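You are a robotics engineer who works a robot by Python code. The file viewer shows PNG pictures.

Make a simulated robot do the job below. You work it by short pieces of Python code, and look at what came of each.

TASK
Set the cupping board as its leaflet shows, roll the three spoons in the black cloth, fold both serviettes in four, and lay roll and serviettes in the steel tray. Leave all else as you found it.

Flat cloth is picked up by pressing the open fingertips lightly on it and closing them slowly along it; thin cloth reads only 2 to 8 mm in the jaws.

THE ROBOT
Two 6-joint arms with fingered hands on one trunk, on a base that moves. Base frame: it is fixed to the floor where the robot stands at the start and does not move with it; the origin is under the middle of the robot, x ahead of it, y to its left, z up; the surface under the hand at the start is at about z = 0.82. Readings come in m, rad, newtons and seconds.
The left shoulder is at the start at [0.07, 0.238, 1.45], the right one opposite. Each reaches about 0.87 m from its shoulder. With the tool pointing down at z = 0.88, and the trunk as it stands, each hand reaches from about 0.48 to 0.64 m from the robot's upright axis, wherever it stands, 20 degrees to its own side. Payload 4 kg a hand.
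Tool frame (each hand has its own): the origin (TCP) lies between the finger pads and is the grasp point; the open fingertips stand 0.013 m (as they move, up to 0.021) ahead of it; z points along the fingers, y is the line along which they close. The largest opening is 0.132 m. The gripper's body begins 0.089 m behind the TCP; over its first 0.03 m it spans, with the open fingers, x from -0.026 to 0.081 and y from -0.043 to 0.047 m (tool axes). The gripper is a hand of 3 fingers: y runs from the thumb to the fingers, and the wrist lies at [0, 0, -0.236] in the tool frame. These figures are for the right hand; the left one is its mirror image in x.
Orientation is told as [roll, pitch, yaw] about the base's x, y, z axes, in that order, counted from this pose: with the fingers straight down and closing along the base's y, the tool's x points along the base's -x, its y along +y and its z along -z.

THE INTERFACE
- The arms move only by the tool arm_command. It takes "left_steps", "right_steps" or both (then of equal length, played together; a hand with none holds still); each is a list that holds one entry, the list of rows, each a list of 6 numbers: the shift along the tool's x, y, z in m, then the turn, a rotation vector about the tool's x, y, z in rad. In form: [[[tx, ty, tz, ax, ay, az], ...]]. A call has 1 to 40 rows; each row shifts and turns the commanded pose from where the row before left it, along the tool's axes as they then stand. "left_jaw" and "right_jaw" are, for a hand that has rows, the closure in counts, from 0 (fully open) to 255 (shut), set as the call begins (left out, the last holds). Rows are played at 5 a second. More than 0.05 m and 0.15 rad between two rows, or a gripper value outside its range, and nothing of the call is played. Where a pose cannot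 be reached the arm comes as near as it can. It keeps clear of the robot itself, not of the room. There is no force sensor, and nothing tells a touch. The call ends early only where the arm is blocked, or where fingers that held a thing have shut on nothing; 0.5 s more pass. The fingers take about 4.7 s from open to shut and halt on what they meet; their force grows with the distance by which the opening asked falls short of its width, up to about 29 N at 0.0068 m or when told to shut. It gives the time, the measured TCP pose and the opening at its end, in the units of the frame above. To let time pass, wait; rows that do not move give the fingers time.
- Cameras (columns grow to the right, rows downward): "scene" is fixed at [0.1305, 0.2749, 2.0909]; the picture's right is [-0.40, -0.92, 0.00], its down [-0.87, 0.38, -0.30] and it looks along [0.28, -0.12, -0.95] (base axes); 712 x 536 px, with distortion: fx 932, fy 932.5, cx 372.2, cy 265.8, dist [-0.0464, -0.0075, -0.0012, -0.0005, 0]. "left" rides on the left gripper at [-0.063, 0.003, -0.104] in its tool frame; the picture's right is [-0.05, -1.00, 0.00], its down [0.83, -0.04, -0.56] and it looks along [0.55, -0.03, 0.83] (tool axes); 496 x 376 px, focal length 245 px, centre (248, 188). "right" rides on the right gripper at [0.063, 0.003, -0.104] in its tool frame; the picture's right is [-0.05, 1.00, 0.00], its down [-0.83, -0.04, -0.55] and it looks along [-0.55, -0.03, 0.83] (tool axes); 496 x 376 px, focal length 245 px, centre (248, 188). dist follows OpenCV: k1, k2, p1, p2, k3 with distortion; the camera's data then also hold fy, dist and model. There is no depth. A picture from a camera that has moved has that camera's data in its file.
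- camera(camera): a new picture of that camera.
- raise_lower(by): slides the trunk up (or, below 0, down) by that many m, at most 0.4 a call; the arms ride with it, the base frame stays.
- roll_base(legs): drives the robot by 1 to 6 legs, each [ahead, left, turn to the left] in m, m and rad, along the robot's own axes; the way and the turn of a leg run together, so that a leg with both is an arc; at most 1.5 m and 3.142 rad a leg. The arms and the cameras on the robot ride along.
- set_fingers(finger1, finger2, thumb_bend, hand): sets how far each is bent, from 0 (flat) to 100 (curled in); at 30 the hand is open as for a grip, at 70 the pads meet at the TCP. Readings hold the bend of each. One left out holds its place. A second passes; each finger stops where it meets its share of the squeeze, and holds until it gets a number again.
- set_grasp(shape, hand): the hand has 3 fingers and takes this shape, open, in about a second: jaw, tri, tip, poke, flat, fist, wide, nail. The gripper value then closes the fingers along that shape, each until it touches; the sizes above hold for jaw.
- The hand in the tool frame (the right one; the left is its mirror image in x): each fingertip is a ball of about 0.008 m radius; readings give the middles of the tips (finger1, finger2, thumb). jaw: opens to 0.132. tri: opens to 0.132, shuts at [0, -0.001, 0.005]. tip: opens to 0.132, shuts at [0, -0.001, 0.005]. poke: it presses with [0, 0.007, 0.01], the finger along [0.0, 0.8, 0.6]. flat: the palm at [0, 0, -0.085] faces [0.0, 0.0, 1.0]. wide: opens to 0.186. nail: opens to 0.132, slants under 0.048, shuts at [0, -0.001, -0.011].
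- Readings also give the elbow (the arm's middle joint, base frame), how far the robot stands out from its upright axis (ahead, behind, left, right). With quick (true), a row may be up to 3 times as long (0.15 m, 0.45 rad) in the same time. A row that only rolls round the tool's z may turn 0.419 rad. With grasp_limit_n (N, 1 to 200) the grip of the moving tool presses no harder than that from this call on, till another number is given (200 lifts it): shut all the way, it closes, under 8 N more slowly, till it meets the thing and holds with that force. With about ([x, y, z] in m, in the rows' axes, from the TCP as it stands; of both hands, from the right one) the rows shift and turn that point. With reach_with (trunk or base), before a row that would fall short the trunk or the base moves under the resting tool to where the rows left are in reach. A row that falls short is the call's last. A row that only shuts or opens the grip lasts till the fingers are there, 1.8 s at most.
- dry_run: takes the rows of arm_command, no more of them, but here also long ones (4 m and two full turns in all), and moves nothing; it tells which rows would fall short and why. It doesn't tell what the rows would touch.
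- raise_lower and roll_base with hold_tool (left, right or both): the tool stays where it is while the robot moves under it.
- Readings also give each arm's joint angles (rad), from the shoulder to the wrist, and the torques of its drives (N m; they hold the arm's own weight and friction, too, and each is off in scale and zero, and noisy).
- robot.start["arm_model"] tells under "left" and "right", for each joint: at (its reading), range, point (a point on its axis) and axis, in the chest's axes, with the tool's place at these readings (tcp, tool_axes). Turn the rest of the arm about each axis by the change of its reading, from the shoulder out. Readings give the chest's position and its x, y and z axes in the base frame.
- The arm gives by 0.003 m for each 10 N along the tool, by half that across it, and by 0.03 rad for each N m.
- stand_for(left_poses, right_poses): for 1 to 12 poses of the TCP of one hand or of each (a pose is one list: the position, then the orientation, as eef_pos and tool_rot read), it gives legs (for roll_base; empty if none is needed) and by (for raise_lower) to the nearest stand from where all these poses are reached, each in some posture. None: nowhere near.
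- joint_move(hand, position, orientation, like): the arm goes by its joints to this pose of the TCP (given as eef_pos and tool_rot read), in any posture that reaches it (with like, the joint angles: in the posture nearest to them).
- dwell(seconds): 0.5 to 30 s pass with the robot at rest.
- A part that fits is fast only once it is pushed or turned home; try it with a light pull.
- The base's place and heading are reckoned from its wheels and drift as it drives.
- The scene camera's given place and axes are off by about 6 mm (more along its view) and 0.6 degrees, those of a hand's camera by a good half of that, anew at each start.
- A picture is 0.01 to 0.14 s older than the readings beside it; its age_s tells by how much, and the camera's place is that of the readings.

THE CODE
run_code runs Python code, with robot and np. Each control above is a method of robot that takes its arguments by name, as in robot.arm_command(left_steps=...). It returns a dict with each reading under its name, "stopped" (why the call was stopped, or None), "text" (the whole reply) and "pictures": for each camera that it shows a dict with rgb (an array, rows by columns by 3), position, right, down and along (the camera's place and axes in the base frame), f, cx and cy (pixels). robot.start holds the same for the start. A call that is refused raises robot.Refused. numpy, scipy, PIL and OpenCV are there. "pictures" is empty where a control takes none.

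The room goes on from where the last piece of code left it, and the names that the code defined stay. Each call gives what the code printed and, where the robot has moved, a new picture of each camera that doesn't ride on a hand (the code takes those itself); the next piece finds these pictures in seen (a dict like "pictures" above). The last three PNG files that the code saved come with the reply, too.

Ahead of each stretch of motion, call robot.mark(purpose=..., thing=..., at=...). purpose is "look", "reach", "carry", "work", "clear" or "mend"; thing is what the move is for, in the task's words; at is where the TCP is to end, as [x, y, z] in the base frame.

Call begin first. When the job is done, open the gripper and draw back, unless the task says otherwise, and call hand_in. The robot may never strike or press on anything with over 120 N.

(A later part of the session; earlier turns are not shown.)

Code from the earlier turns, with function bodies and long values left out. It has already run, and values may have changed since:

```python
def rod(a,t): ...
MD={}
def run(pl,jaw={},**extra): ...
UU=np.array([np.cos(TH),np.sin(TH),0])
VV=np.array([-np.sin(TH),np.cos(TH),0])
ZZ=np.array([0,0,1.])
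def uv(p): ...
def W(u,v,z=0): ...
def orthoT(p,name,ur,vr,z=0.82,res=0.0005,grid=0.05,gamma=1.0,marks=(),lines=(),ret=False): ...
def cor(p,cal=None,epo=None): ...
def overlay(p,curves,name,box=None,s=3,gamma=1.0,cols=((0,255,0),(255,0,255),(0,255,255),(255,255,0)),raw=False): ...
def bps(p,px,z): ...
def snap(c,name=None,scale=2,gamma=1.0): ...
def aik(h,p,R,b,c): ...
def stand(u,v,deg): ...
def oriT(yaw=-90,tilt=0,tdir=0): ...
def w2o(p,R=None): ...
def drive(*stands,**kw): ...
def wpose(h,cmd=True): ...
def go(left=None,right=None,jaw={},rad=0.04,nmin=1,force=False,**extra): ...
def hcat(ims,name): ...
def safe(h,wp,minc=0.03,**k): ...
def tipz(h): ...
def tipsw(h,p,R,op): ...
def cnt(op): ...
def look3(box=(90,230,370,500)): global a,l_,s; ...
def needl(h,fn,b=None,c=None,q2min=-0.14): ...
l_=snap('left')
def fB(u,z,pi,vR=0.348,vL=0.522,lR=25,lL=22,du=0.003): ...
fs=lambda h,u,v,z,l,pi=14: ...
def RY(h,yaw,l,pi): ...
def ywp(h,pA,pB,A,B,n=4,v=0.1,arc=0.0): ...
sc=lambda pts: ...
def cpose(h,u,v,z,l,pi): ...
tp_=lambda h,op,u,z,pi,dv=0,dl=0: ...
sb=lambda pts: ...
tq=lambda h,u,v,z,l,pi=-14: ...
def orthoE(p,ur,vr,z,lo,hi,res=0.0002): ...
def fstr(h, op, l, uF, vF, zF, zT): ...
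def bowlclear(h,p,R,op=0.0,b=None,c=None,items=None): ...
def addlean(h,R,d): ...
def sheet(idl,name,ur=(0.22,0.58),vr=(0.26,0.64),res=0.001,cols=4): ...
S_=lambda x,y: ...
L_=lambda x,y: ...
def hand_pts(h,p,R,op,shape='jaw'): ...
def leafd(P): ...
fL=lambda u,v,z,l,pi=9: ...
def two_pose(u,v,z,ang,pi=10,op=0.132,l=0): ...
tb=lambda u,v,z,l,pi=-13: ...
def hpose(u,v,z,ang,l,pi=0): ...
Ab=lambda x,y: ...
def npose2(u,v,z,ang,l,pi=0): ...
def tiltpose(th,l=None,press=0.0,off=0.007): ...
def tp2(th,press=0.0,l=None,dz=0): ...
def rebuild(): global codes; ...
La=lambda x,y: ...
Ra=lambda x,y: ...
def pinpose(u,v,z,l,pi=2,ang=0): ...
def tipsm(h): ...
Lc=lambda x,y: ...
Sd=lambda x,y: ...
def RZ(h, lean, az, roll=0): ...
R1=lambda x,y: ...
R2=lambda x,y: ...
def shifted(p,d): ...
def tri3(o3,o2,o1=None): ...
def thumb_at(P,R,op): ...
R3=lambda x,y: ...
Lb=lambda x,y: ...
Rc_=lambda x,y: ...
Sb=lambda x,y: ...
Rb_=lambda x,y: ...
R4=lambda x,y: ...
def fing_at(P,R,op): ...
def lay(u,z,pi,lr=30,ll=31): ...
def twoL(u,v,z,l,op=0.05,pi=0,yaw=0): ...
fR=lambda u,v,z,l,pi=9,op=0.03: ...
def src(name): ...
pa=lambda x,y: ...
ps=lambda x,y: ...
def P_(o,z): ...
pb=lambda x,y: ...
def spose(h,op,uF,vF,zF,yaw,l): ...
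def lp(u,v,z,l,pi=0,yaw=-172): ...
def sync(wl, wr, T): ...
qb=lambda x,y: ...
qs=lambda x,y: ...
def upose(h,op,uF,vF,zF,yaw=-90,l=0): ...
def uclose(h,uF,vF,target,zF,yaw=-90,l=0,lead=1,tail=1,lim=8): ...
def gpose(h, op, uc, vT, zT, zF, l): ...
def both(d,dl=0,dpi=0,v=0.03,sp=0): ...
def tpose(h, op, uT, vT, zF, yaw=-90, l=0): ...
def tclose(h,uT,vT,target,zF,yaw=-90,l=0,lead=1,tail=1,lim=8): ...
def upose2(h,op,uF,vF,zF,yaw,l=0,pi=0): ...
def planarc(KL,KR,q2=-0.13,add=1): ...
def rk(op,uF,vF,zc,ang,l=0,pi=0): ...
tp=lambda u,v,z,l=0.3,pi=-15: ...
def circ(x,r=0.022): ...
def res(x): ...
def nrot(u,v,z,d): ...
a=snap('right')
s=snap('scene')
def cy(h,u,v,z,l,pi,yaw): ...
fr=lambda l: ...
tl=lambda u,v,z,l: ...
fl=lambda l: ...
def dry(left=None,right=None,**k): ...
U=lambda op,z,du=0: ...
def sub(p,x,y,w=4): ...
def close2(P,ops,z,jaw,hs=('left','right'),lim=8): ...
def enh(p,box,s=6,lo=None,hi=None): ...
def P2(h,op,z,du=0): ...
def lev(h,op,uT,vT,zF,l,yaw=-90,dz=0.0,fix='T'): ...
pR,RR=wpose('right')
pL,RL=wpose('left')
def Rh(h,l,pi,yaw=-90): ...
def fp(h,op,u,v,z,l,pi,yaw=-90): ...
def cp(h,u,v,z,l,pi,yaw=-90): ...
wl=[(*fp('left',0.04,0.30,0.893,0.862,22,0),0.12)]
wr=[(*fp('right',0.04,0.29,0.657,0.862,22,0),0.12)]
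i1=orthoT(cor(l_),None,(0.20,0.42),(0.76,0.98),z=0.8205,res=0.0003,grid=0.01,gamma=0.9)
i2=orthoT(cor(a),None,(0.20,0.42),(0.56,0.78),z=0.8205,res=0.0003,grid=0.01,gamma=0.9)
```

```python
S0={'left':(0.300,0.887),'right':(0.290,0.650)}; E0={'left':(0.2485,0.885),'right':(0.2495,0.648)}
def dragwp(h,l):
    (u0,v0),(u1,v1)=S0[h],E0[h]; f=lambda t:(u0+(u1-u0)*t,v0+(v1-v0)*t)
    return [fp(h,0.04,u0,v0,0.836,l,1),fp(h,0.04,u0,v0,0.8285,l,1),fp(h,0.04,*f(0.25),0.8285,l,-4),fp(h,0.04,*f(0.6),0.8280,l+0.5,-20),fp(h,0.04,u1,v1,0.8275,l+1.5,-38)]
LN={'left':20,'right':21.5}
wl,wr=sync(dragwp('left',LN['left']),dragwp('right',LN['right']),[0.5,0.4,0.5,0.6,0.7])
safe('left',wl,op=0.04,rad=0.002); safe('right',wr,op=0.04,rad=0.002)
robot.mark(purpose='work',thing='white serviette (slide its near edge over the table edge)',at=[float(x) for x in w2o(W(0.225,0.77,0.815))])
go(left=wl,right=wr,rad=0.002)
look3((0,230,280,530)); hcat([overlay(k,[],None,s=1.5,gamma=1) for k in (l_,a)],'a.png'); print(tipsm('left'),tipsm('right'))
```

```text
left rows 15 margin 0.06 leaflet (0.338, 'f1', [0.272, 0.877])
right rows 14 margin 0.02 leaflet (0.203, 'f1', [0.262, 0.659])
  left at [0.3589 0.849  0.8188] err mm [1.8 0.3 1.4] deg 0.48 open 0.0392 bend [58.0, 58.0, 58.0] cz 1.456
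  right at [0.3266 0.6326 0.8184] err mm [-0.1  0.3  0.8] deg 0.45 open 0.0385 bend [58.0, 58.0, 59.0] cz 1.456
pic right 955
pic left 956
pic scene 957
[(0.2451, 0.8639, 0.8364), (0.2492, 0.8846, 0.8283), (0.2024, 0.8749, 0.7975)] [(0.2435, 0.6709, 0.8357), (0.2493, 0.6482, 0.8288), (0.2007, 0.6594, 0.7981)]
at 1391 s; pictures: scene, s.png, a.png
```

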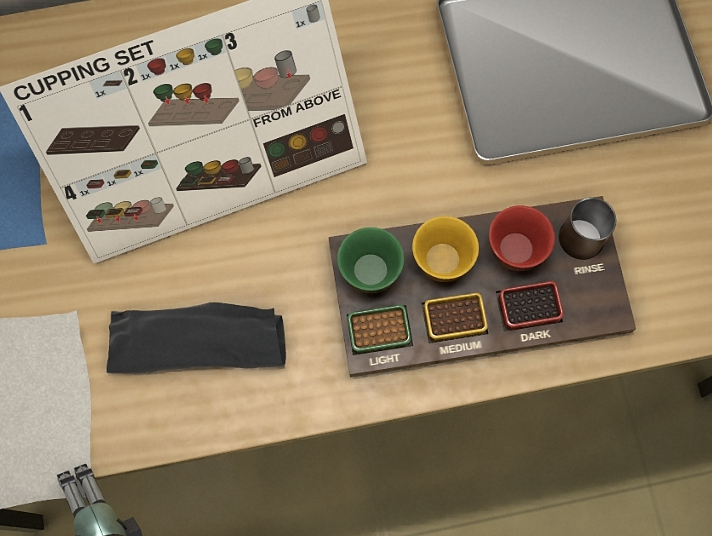

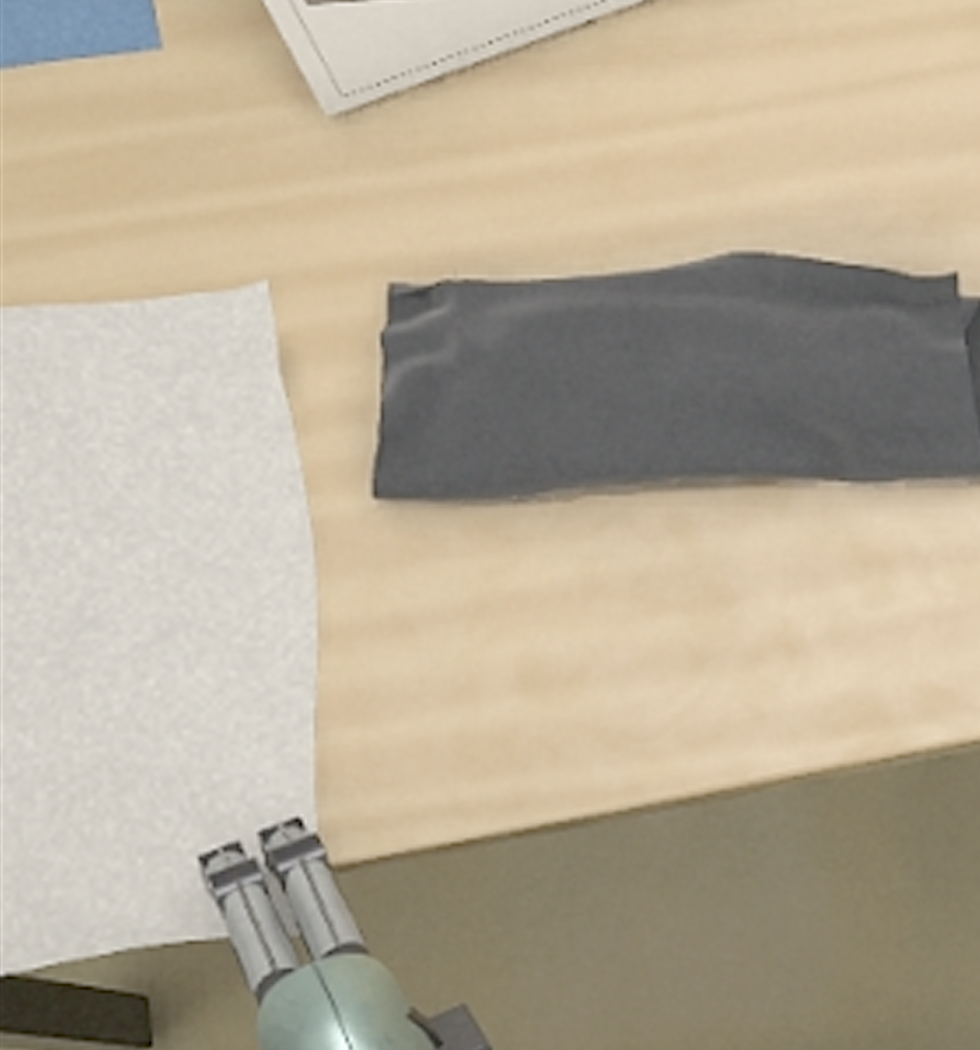

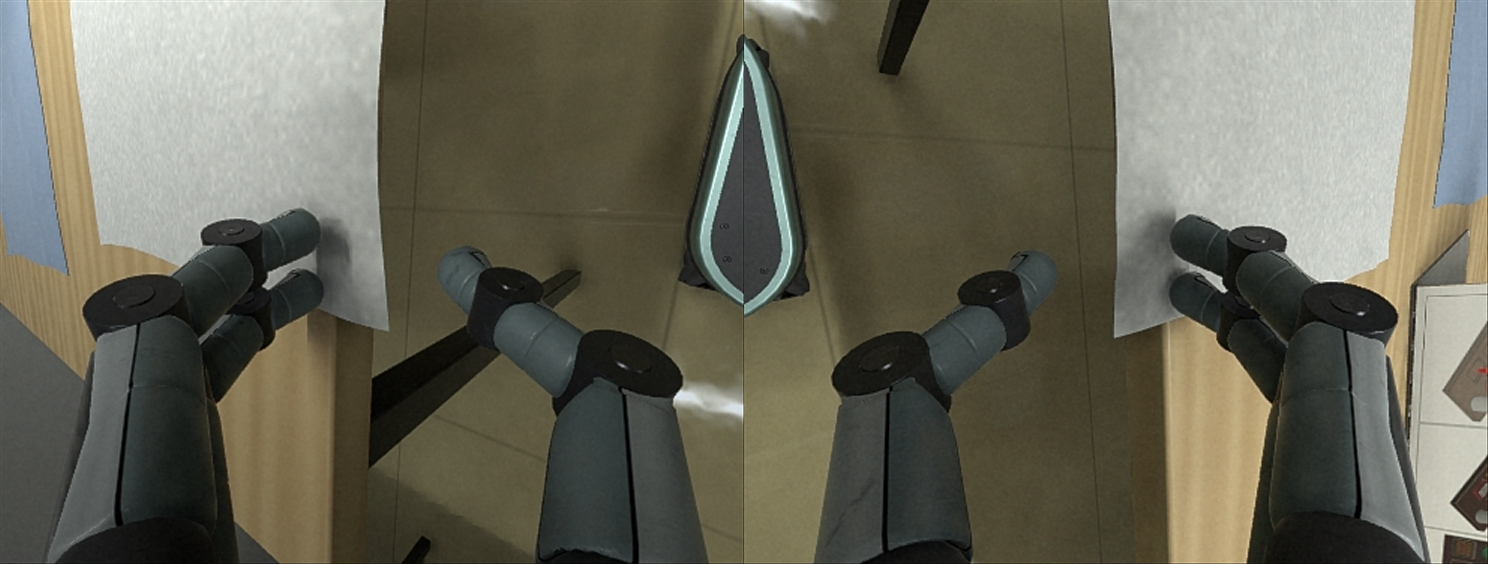

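```python
sch=[(0.031,0.2478,0.8276),(0.0255,0.247,0.8277),(0.020,0.2465,0.828),(0.0145,0.246,0.829),(0.009,0.2455,0.8305),(0.0035,0.245,0.832),(0.0,0.2445,0.833),(0.0,0.2445,0.833),(0.0,0.2445,0.833)]
run({h:[w2o(*fp(h,op,u,E0[h][1],z,LN[h]+1.5,-38)) for op,u,z in sch] for h in LN},{h:255 for h in LN},grasp_limit_n=10)
look3((0,230,280,530)); hcat([overlay(k,[],None,s=1.5,gamma=1) for k in (l_,a)],'a.png'); print(tipsm('left'),tipsm('right'))
for h in LN: p,R=wpose(h); c=p+0.004*R[:,2]; print(uv(c),c[2])
orthoT(cor(s),'b.png',(0.20,0.54),(0.54,0.80),z=0.8205,res=0.0005,grid=0.02,gamma=0.8)
```

```text
left at [0.3705 0.8464 0.8344] err mm [ 1.7 -0.6 -0.8] deg 0.22 open 0.0 bend [72.0, 66.0, 70.0] cz 1.4559
  right at [0.3373 0.6306 0.8357] err mm [-0.1 -0.1  0.3] deg 0.21 open 0.0 bend [71.0, 65.0, 70.0] cz 1.4559
pic right 958
pic left 959
pic scene 960
[(0.2373, 0.8623, 0.8349), (0.2524, 0.885, 0.8398), (0.2359, 0.8747, 0.8335)] [(0.2379, 0.6702, 0.8386), (0.2503, 0.6471, 0.8401), (0.2347, 0.6573, 0.8362)]
[0.2349 0.8742] 0.8322735701407348
[0.2347 0.6587] 0.8324948798928836
at 1394 s; pictures: scene, s.png, a.png, b.png
```

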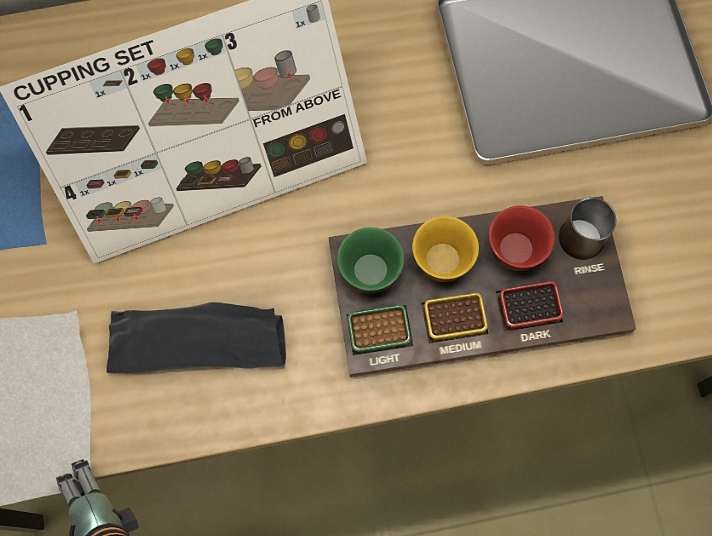

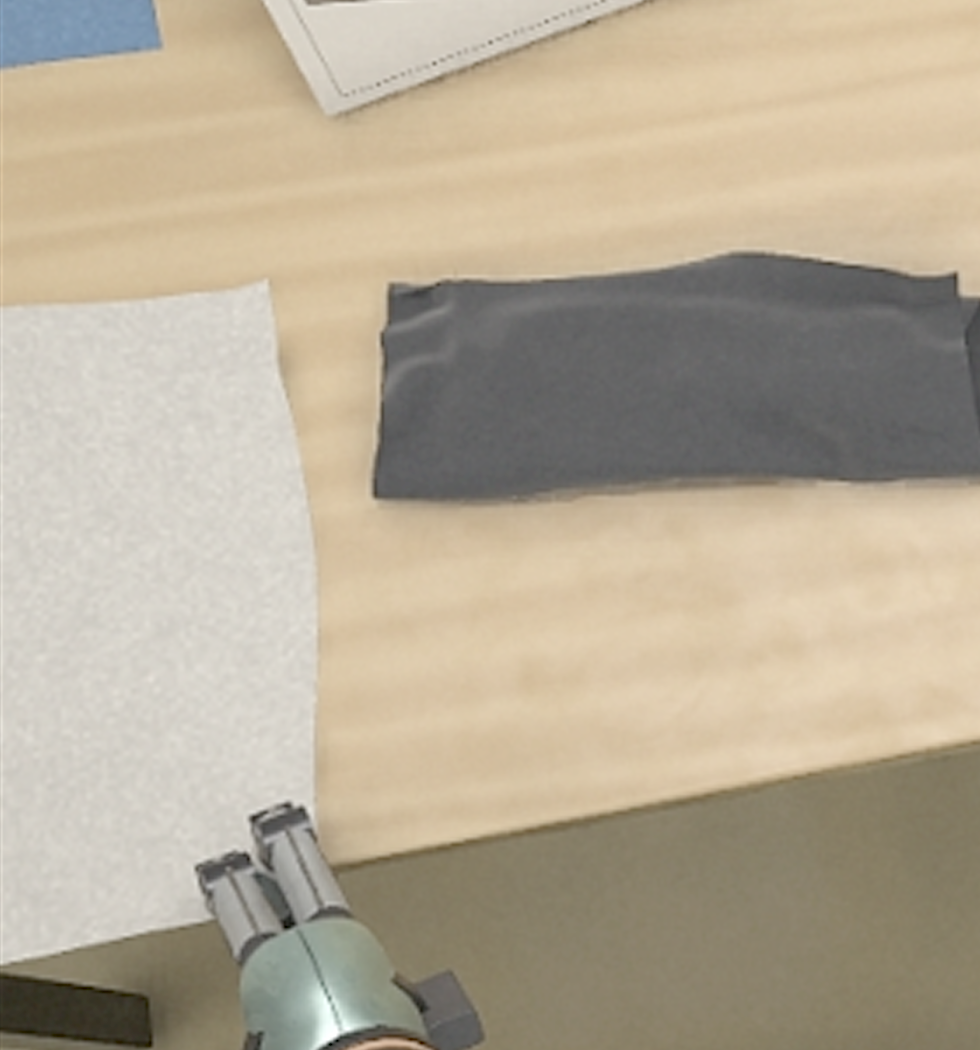

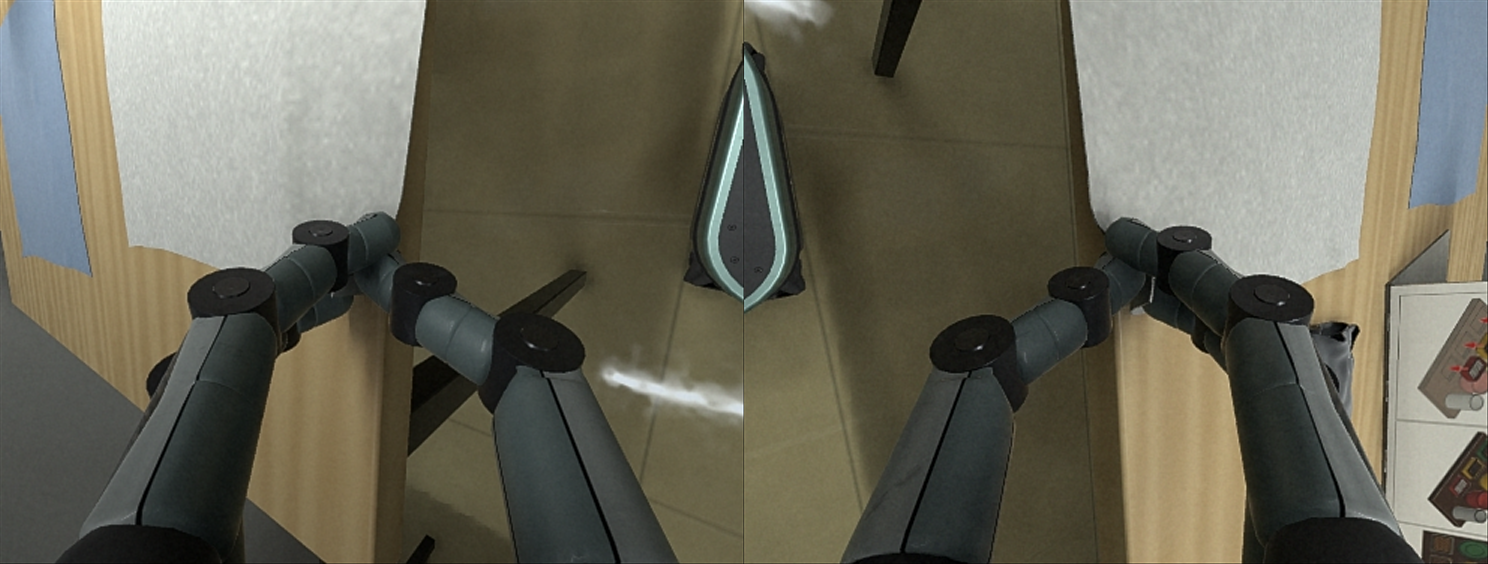

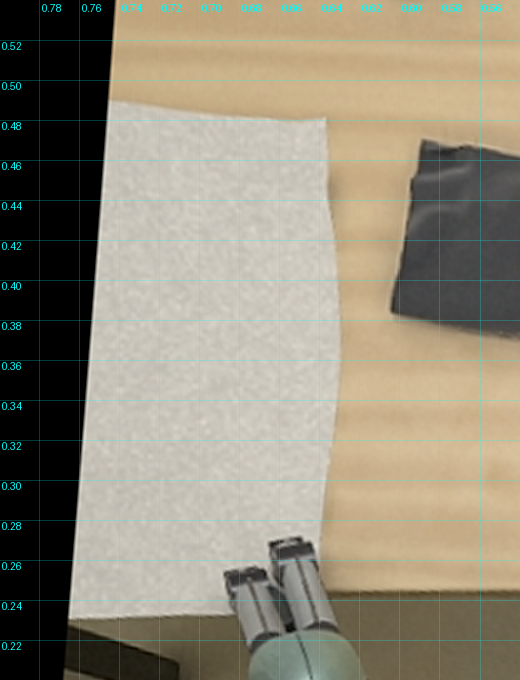

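```python
robot.mark(purpose='work',thing='white serviette (first fold)',at=[float(x) for x in w2o(W(0.40,0.76,0.84))])
C0={'left':0.8742,'right':0.6587}
go(left=[(*cp('left',0.219,0.872,0.858,24,-36),0.04)],right=[(*cp('right',0.219,0.6565,0.858,24,-36),0.04)],jaw={'left':255,'right':255},grasp_limit_n=10)
look3((0,230,280,530)); hcat([overlay(k,[],None,s=1.5,gamma=1) for k in (l_,a)],'a.png'); print(tipsm('left'),tipsm('right'))
```

```text
left at [0.3539 0.8474 0.8597] err mm [ 1.   0.1 -1.3] deg 0.33 open 0.0 bend [72.0, 66.0, 70.0] cz 1.4559
  right at [0.3217 0.6308 0.861 ] err mm [0.1 0.  0. ] deg 0.40 open 0.0 bend [71.0, 65.0, 70.0] cz 1.4559
pic right 961
pic left 962
pic scene 963
[(0.2205, 0.8609, 0.8605), (0.2362, 0.8834, 0.8642), (0.2192, 0.8732, 0.8588)] [(0.2216, 0.6684, 0.863), (0.235, 0.6452, 0.8647), (0.2209, 0.6557, 0.8613)]
at 1395 s; pictures: scene, s.png, a.png
```

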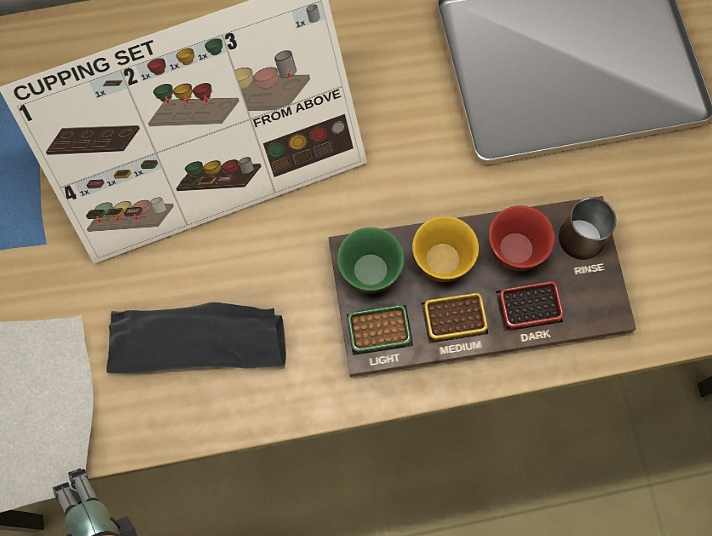

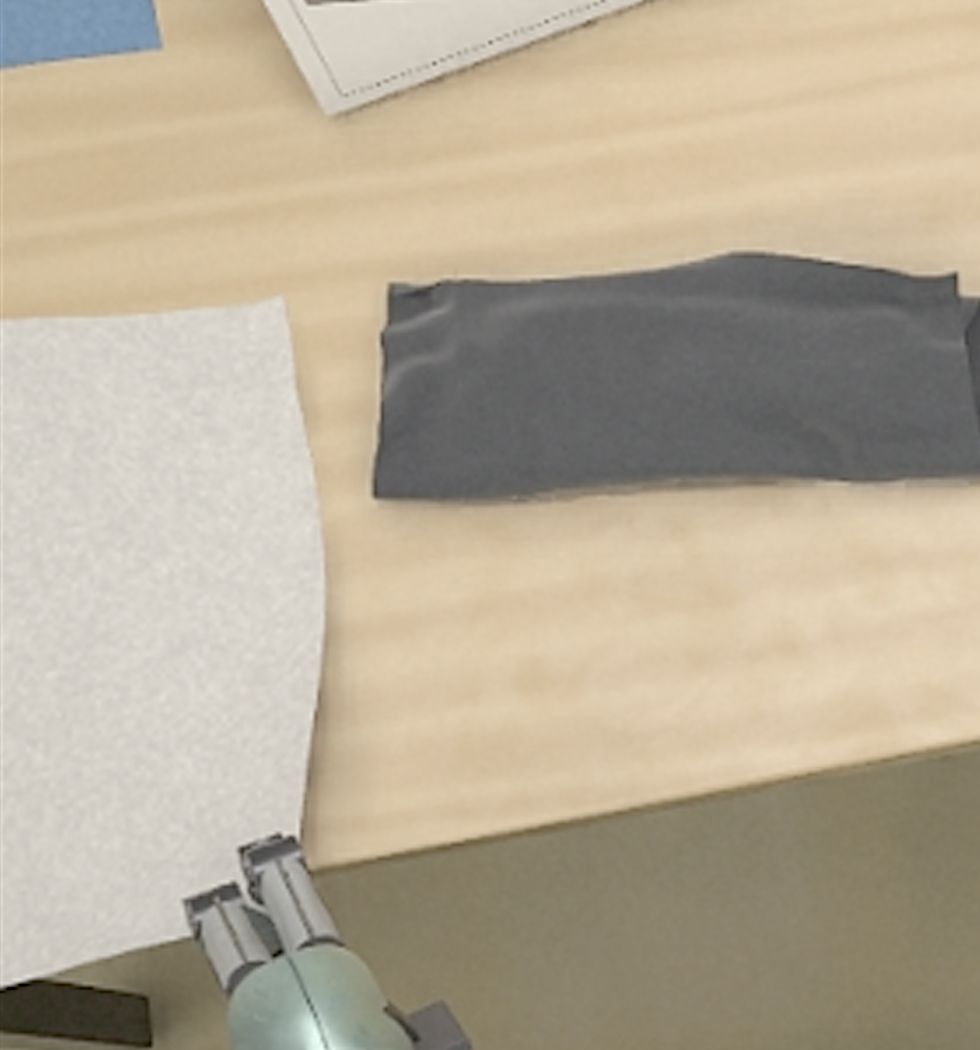

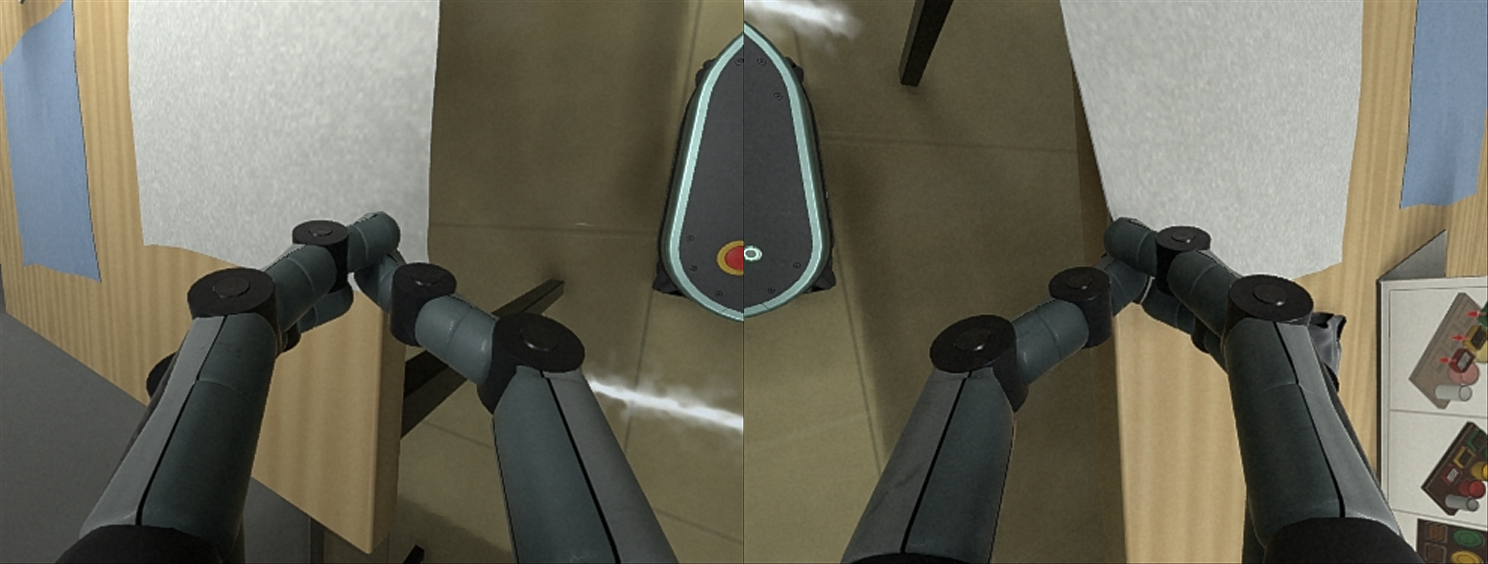

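```python
for px in ((428,255),(432,150),(440,10)): print([uv(bps(l_,np.array([px])/1.5,z)[0]).round(4) for z in (0.818,0.825)])
print('side',uv(bps(l_,np.array([(205,265)])/1.5,0.8205)[0]),'FL',uv(bps(l_,np.array([(144,244)])/1.5,0.8205)[0]))
robot.mark(purpose='mend',thing='white serviette (near left corner)',at=[float(x) for x in w2o(W(0.237,0.875,0.828))])
L=22
wp=[(*fp('left',0.04,0.228,0.884,0.868,L+2,-38),0.008),(*fp('left',0.04,0.232,0.884,0.838,L,-40),0.05),(*fp('left',0.04,0.272,0.883,0.836,L,-40),0.06)]
safe('left',wp,op=0.04,rad=0.004)
go(left=[(wpose('left')[0]-0.004*UU,wpose('left')[1],0.004)]+wp[1:],jaw={'left':cnt(0.04)},rad=0.004,grasp_limit_n=10)
look3((0,230,280,530)); hcat([overlay(k,[],None,s=1.5,gamma=1) for k in (l_,a)],'a.png'); print(tipsm('left'),tipsm('right'))
```

```text
[array([0.2226, 0.8703]), array([0.2192, 0.8696])]
[array([0.2244, 0.8273]), array([0.2209, 0.8287])]
[array([0.2253, 0.7752]), array([0.2218, 0.7792])]
side [0.3891 0.893 ] FL [0.4773 0.8856]
left rows 16 margin 0.07 leaflet (0.363, 'f1', [0.245, 0.874])
  left at [0.3825 0.8432 0.8244] err mm [ 2.1 -0.2 -0.6] deg 0.17 open 0.0403 bend [58.0, 58.0, 58.0] cz 1.4559
pic right 964
pic left 965
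pic scene 966
[(0.2684, 0.8601, 0.8418), (0.2729, 0.8828, 0.8346), (0.2269, 0.8723, 0.8031)] [(0.2221, 0.6684, 0.8633), (0.2355, 0.6451, 0.865), (0.2214, 0.6557, 0.8616)]
at 1398 s; pictures: scene, s.png, a.png
```

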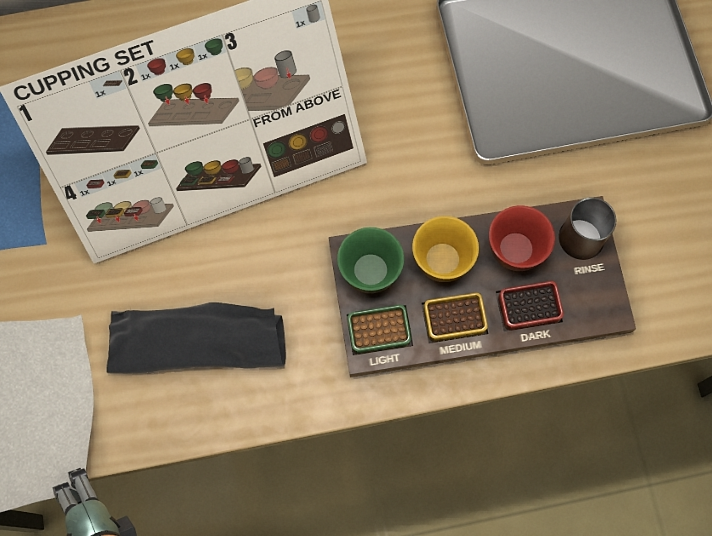

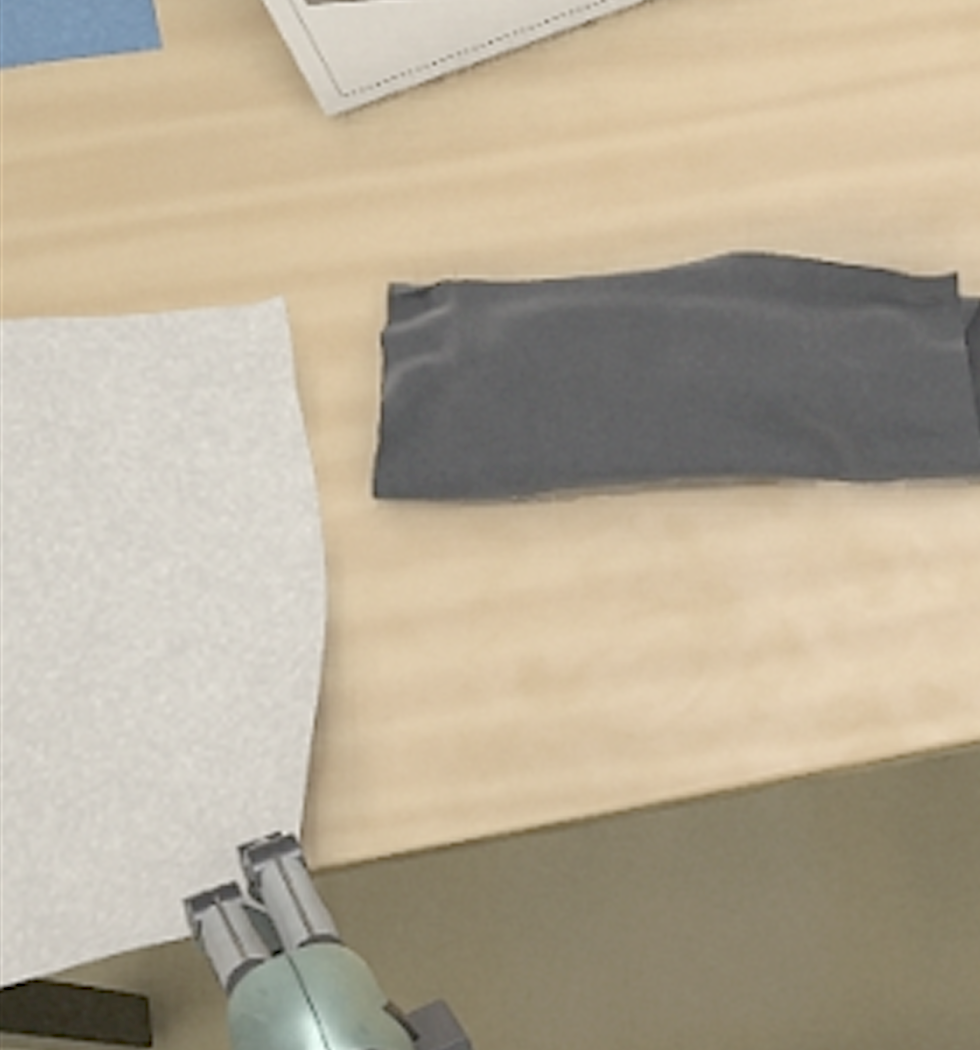

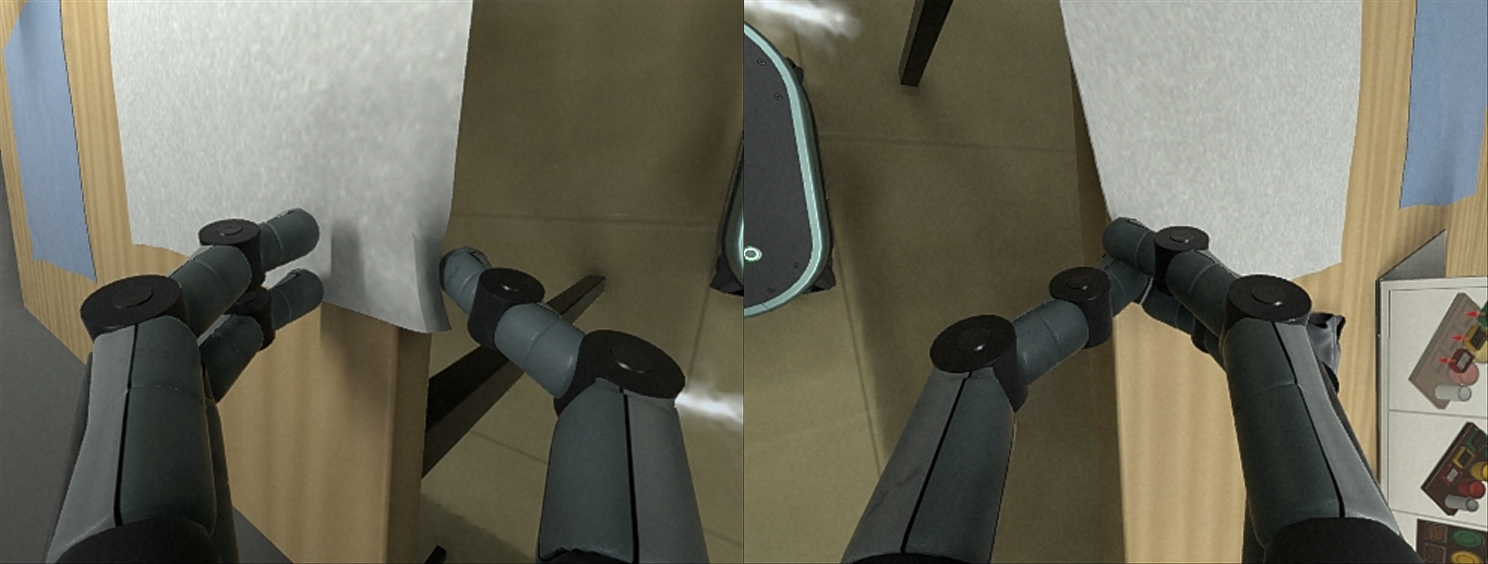

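```python
wp=[(*fp('left',0.048,0.271,0.883,0.8285,L,-42),0.015),(*fp('left',0.052,0.260,0.883,0.828,L,-44),0.025),(*fp('left',0.052,0.2475,0.883,0.828,L+1,-46),0.025)]
safe('left',wp,op=0.05,rad=0.002)
go(left=wp,jaw={'left':cnt(0.052)},rad=0.002)
look3((0,230,280,530)); hcat([overlay(k,[],None,s=1.5,gamma=1) for k in (l_,a)],'a.png'); print(tipsm('left'),tipsm('right'))
```

```text
left rows 9 margin 0.07 leaflet (0.361, 'f1', [0.243, 0.874])
  left at [0.355  0.8478 0.8095] err mm [ 1.7  0.3 -0.5] deg 0.07 open 0.0521 bend [54.0, 54.0, 54.0] cz 1.4559
pic right 967
pic left 968
pic scene 969
[(0.2419, 0.8614, 0.8338), (0.2506, 0.8834, 0.8288), (0.198, 0.8729, 0.7824)] [(0.2219, 0.6682, 0.8634), (0.2353, 0.645, 0.8651), (0.2211, 0.6555, 0.8617)]
at 1401 s; pictures: scene, s.png, a.png
```

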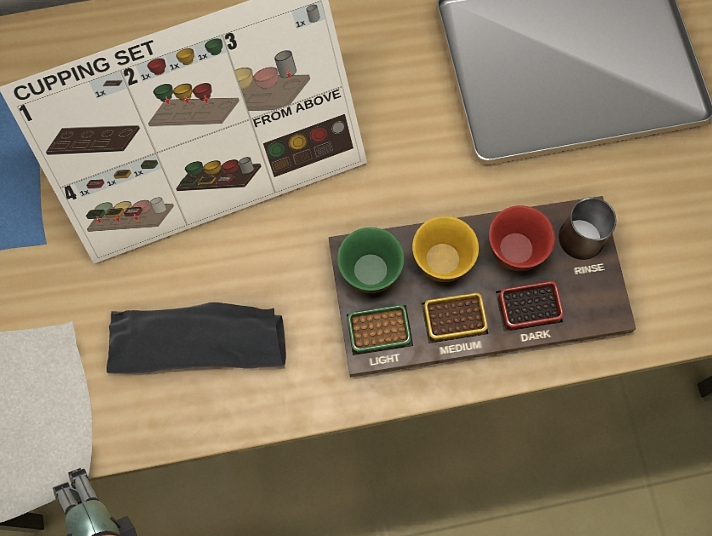

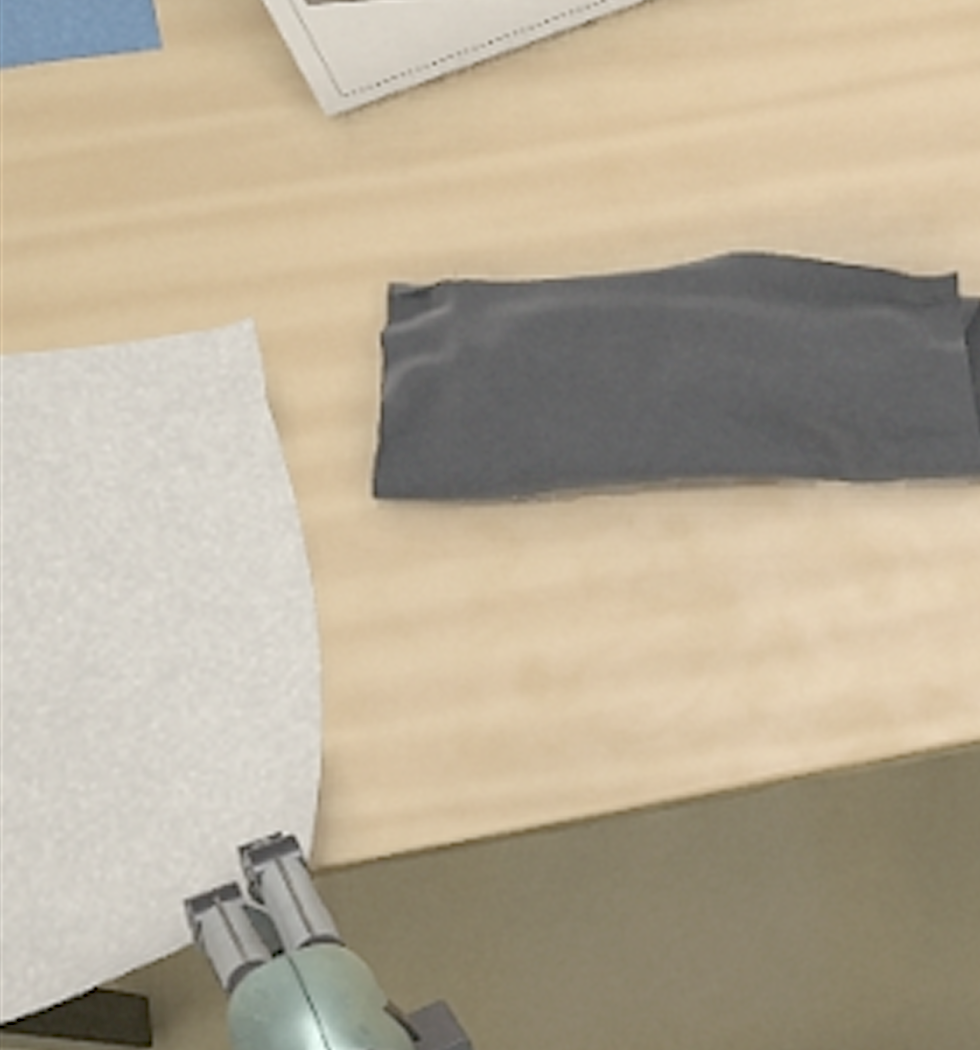

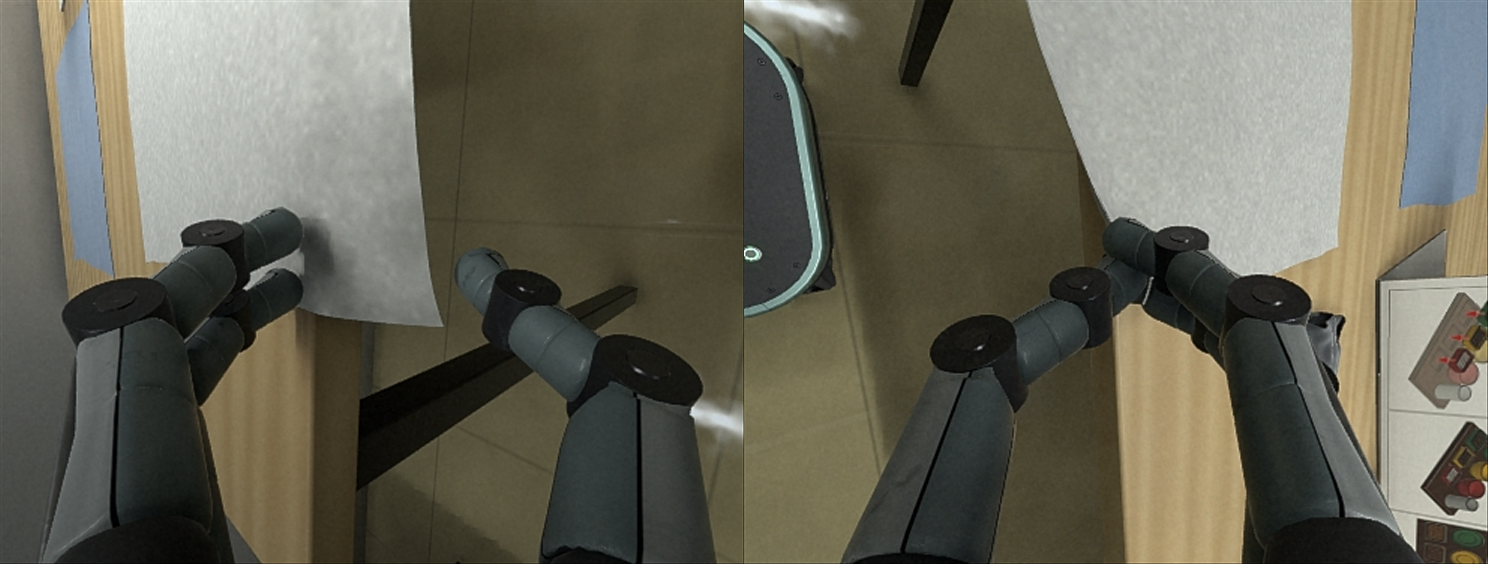

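```python
def tq(h,op,u,v,z,l,pi,yaw=-90):
    R=Rh(h,l,pi,yaw); T=tipsw(h,np.zeros(3),R,op); return W(u,v,z)-T[2],R
go(left=[(*tq('left',0.052,0.201,0.873,0.7865,L+1,-46),0.03),(*tq('left',0.052,0.214,0.873,0.787,L+1,-46),0.04)],rad=0.003)
sch=[(0.043,0.219,0.7925),(0.0375,0.222,0.7965),(0.032,0.2235,0.8005),(0.0265,0.2245,0.8045),(0.021,0.225,0.8085),(0.015,0.225,0.8125),(0.0095,0.2245,0.8165),(0.004,0.224,0.8205),(0.0,0.2235,0.8235),(0.0,0.2235,0.8235),(0.0,0.2235,0.8235)]
print([ (tipsw('left',*tq('left',op,u,0.873,z,L+1,-46),op)[1]@np.c_[UU,ZZ]).round(4).tolist() for op,u,z in sch])
run({'left':[w2o(*tq('left',op,u,0.873,z,L+1,-46)) for op,u,z in sch]},{'left':255},grasp_limit_n=10)
l1=snap('left'); print(tipsm('left'))
robot.mark(purpose='work',thing='white serviette (first fold)',at=[float(x) for x in w2o(W(0.40,0.76,0.84))])
go(left=[(*cp('left',0.214,0.871,0.858,24,-38),0.04)])
look3((0,230,280,530)); hcat([overlay(k,[],None,s=1.5,gamma=1) for k in (l_,a)],'a.png'); overlay(l1,[],'b.png',s=1.5)
```

```text
left at [0.3726 0.8452 0.8141] err mm [ 1.1 -0.4 -0.8] deg 0.19 open 0.0508 bend [54.0, 55.0, 54.0] cz 1.4559
[[0.2646, 0.8319], [0.2638, 0.8319], [0.2614, 0.832], [0.2586, 0.832], [0.2553, 0.8321], [0.2511, 0.8318], [0.2468, 0.8318], [0.2425, 0.8318], [0.2392, 0.832], [0.2392, 0.832], [0.2392, 0.832]]
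  left at [0.365  0.8464 0.8322] err mm [ 2.  -0.4 -0.5] deg 0.20 open 0.0 bend [71.0, 71.0, 70.0] cz 1.4559
pic left 970
[(0.2333, 0.8613, 0.8353), (0.2409, 0.8833, 0.8283), (0.229, 0.8728, 0.8252)]
  left at [0.3491 0.8475 0.8603] err mm [ 1.4  0.5 -0.6] deg 0.16 open 0.0 bend [71.0, 71.0, 70.0] cz 1.4559
pic right 971
pic left 972
pic scene 973
at 1408 s; pictures: scene, s.png, a.png, b.png
```

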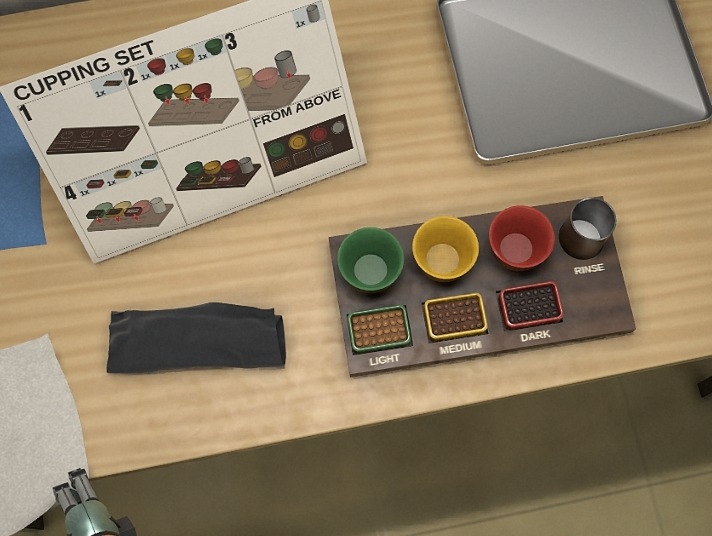

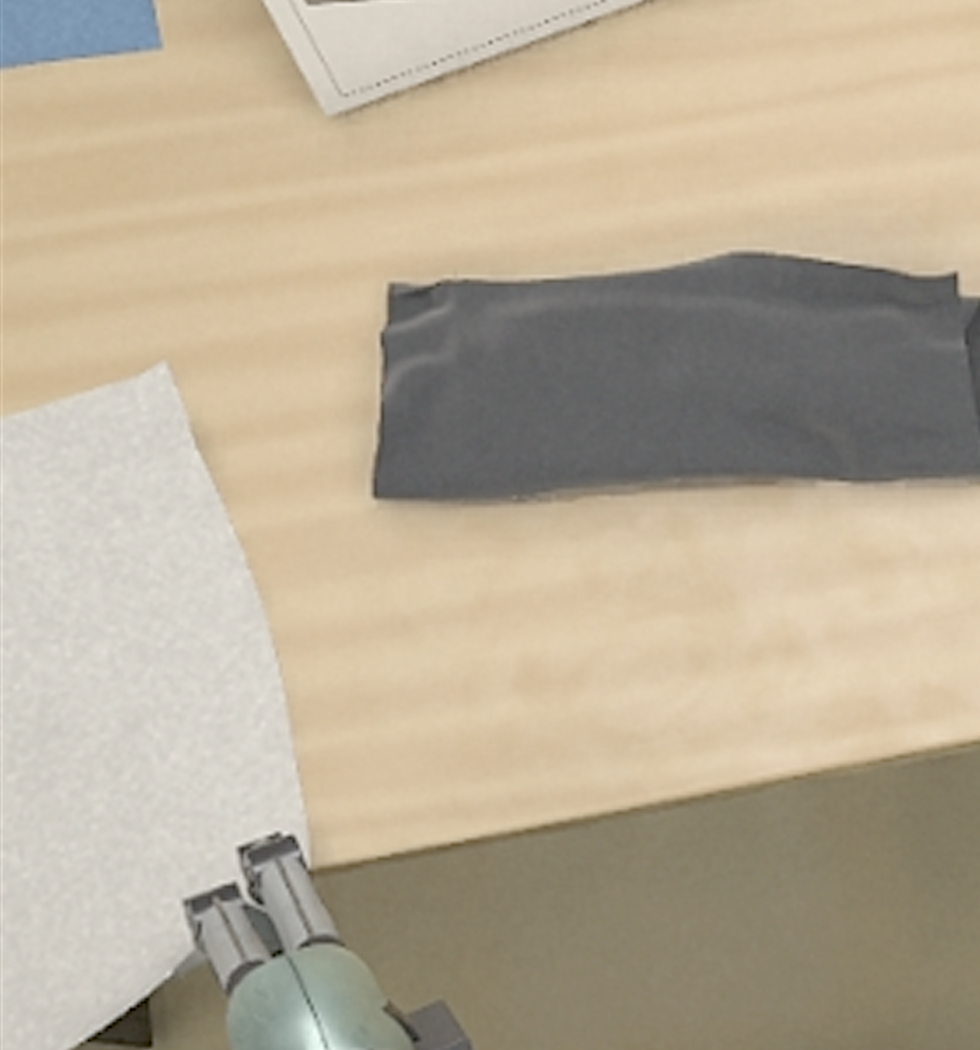

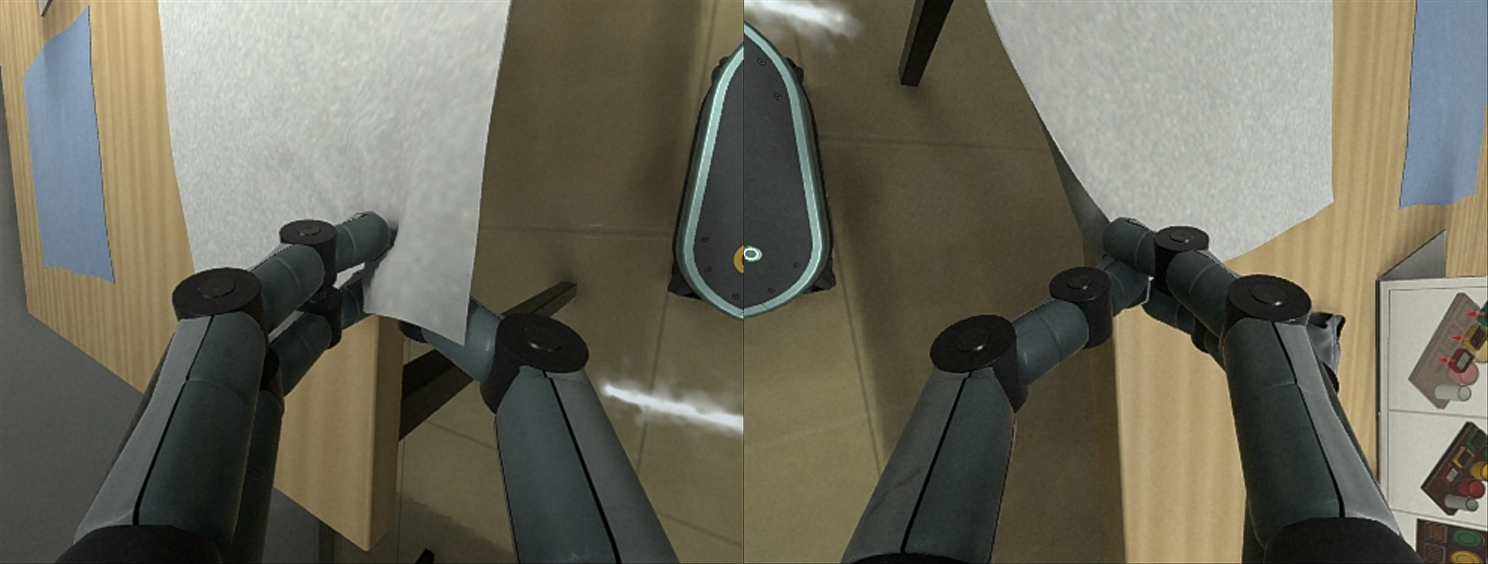

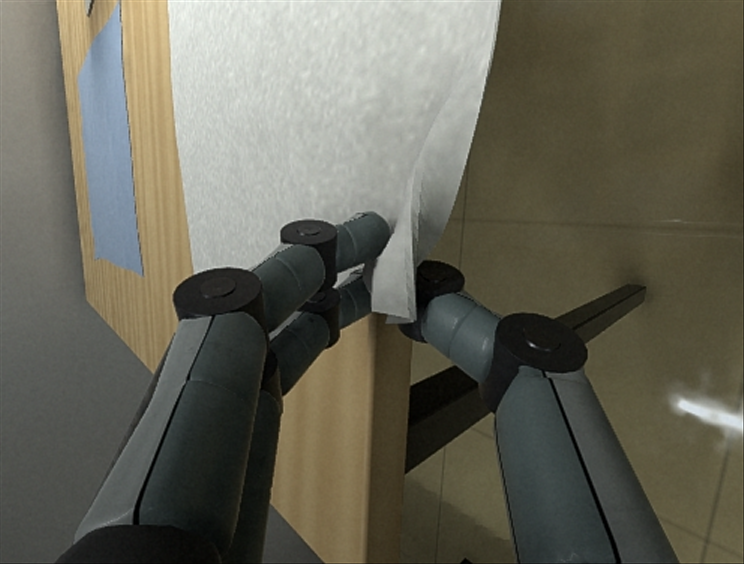

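```python
def arc2(KL,KR,T,q2=-0.125,add=1,b=None,yaw=-90):
    wl=[];wr=[];ls=[]
    for h,K,o in (('left',KL,wl),('right',KR,wr)):
        for k in K:
            l=needl(h,lambda l:cp(h,*k[:3],l,k[3],yaw),q2min=q2,b=b); assert l is not None,(h,k); o.append(cp(h,*k[:3],l+add,k[3],yaw)); ls.append(l+add)
    print('leans',ls,'sep',[round(float(np.linalg.norm(W(*p[:3])-W(*q[:3]))),3) for p,q in zip(KL,KR)]); return sync(wl,wr,T)
KL=[(0.212,0.866,0.858,-38),(0.198,0.857,0.868,-34)]
KR=[(0.185,0.653,0.868,-36),(0.162,0.647,0.884,-34)]
wl,wr=arc2(KL,KR,[0.8,0.8])
go(left=wl,right=wr,rad=0.01)
look3((0,230,280,530)); hcat([overlay(k,[],None,s=1.5,gamma=1) for k in (l_,a)],'a.png')
i1=orthoT(cor(l_),None,(0.24,0.62),(0.70,1.0),z=0.8205,res=0.0005,grid=0.02,gamma=0.9); i2=orthoT(cor(s),None,(0.24,0.62),(0.54,0.80),z=0.8205,res=0.0005,grid=0.02,gamma=0.9); hcat([i1,i2],'b.png')
```

```text
leans [25.0, 28.0, 25.0, 24.5] sep [0.215, 0.214]
  left at [0.3313 0.8359 0.87  ] err mm [ 1.1  0.2 -0.9] deg 0.29 open 0.0 bend [71.0, 71.0, 70.0] cz 1.4559
  right at [0.2643 0.6296 0.887 ] err mm [ 0.4  0.1 -0. ] deg 0.22 open 0.0 bend [71.0, 65.0, 70.0] cz 1.4559
pic right 974
pic left 975
pic scene 976
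at 1414 s; pictures: scene, s.png, a.png, b.png
```

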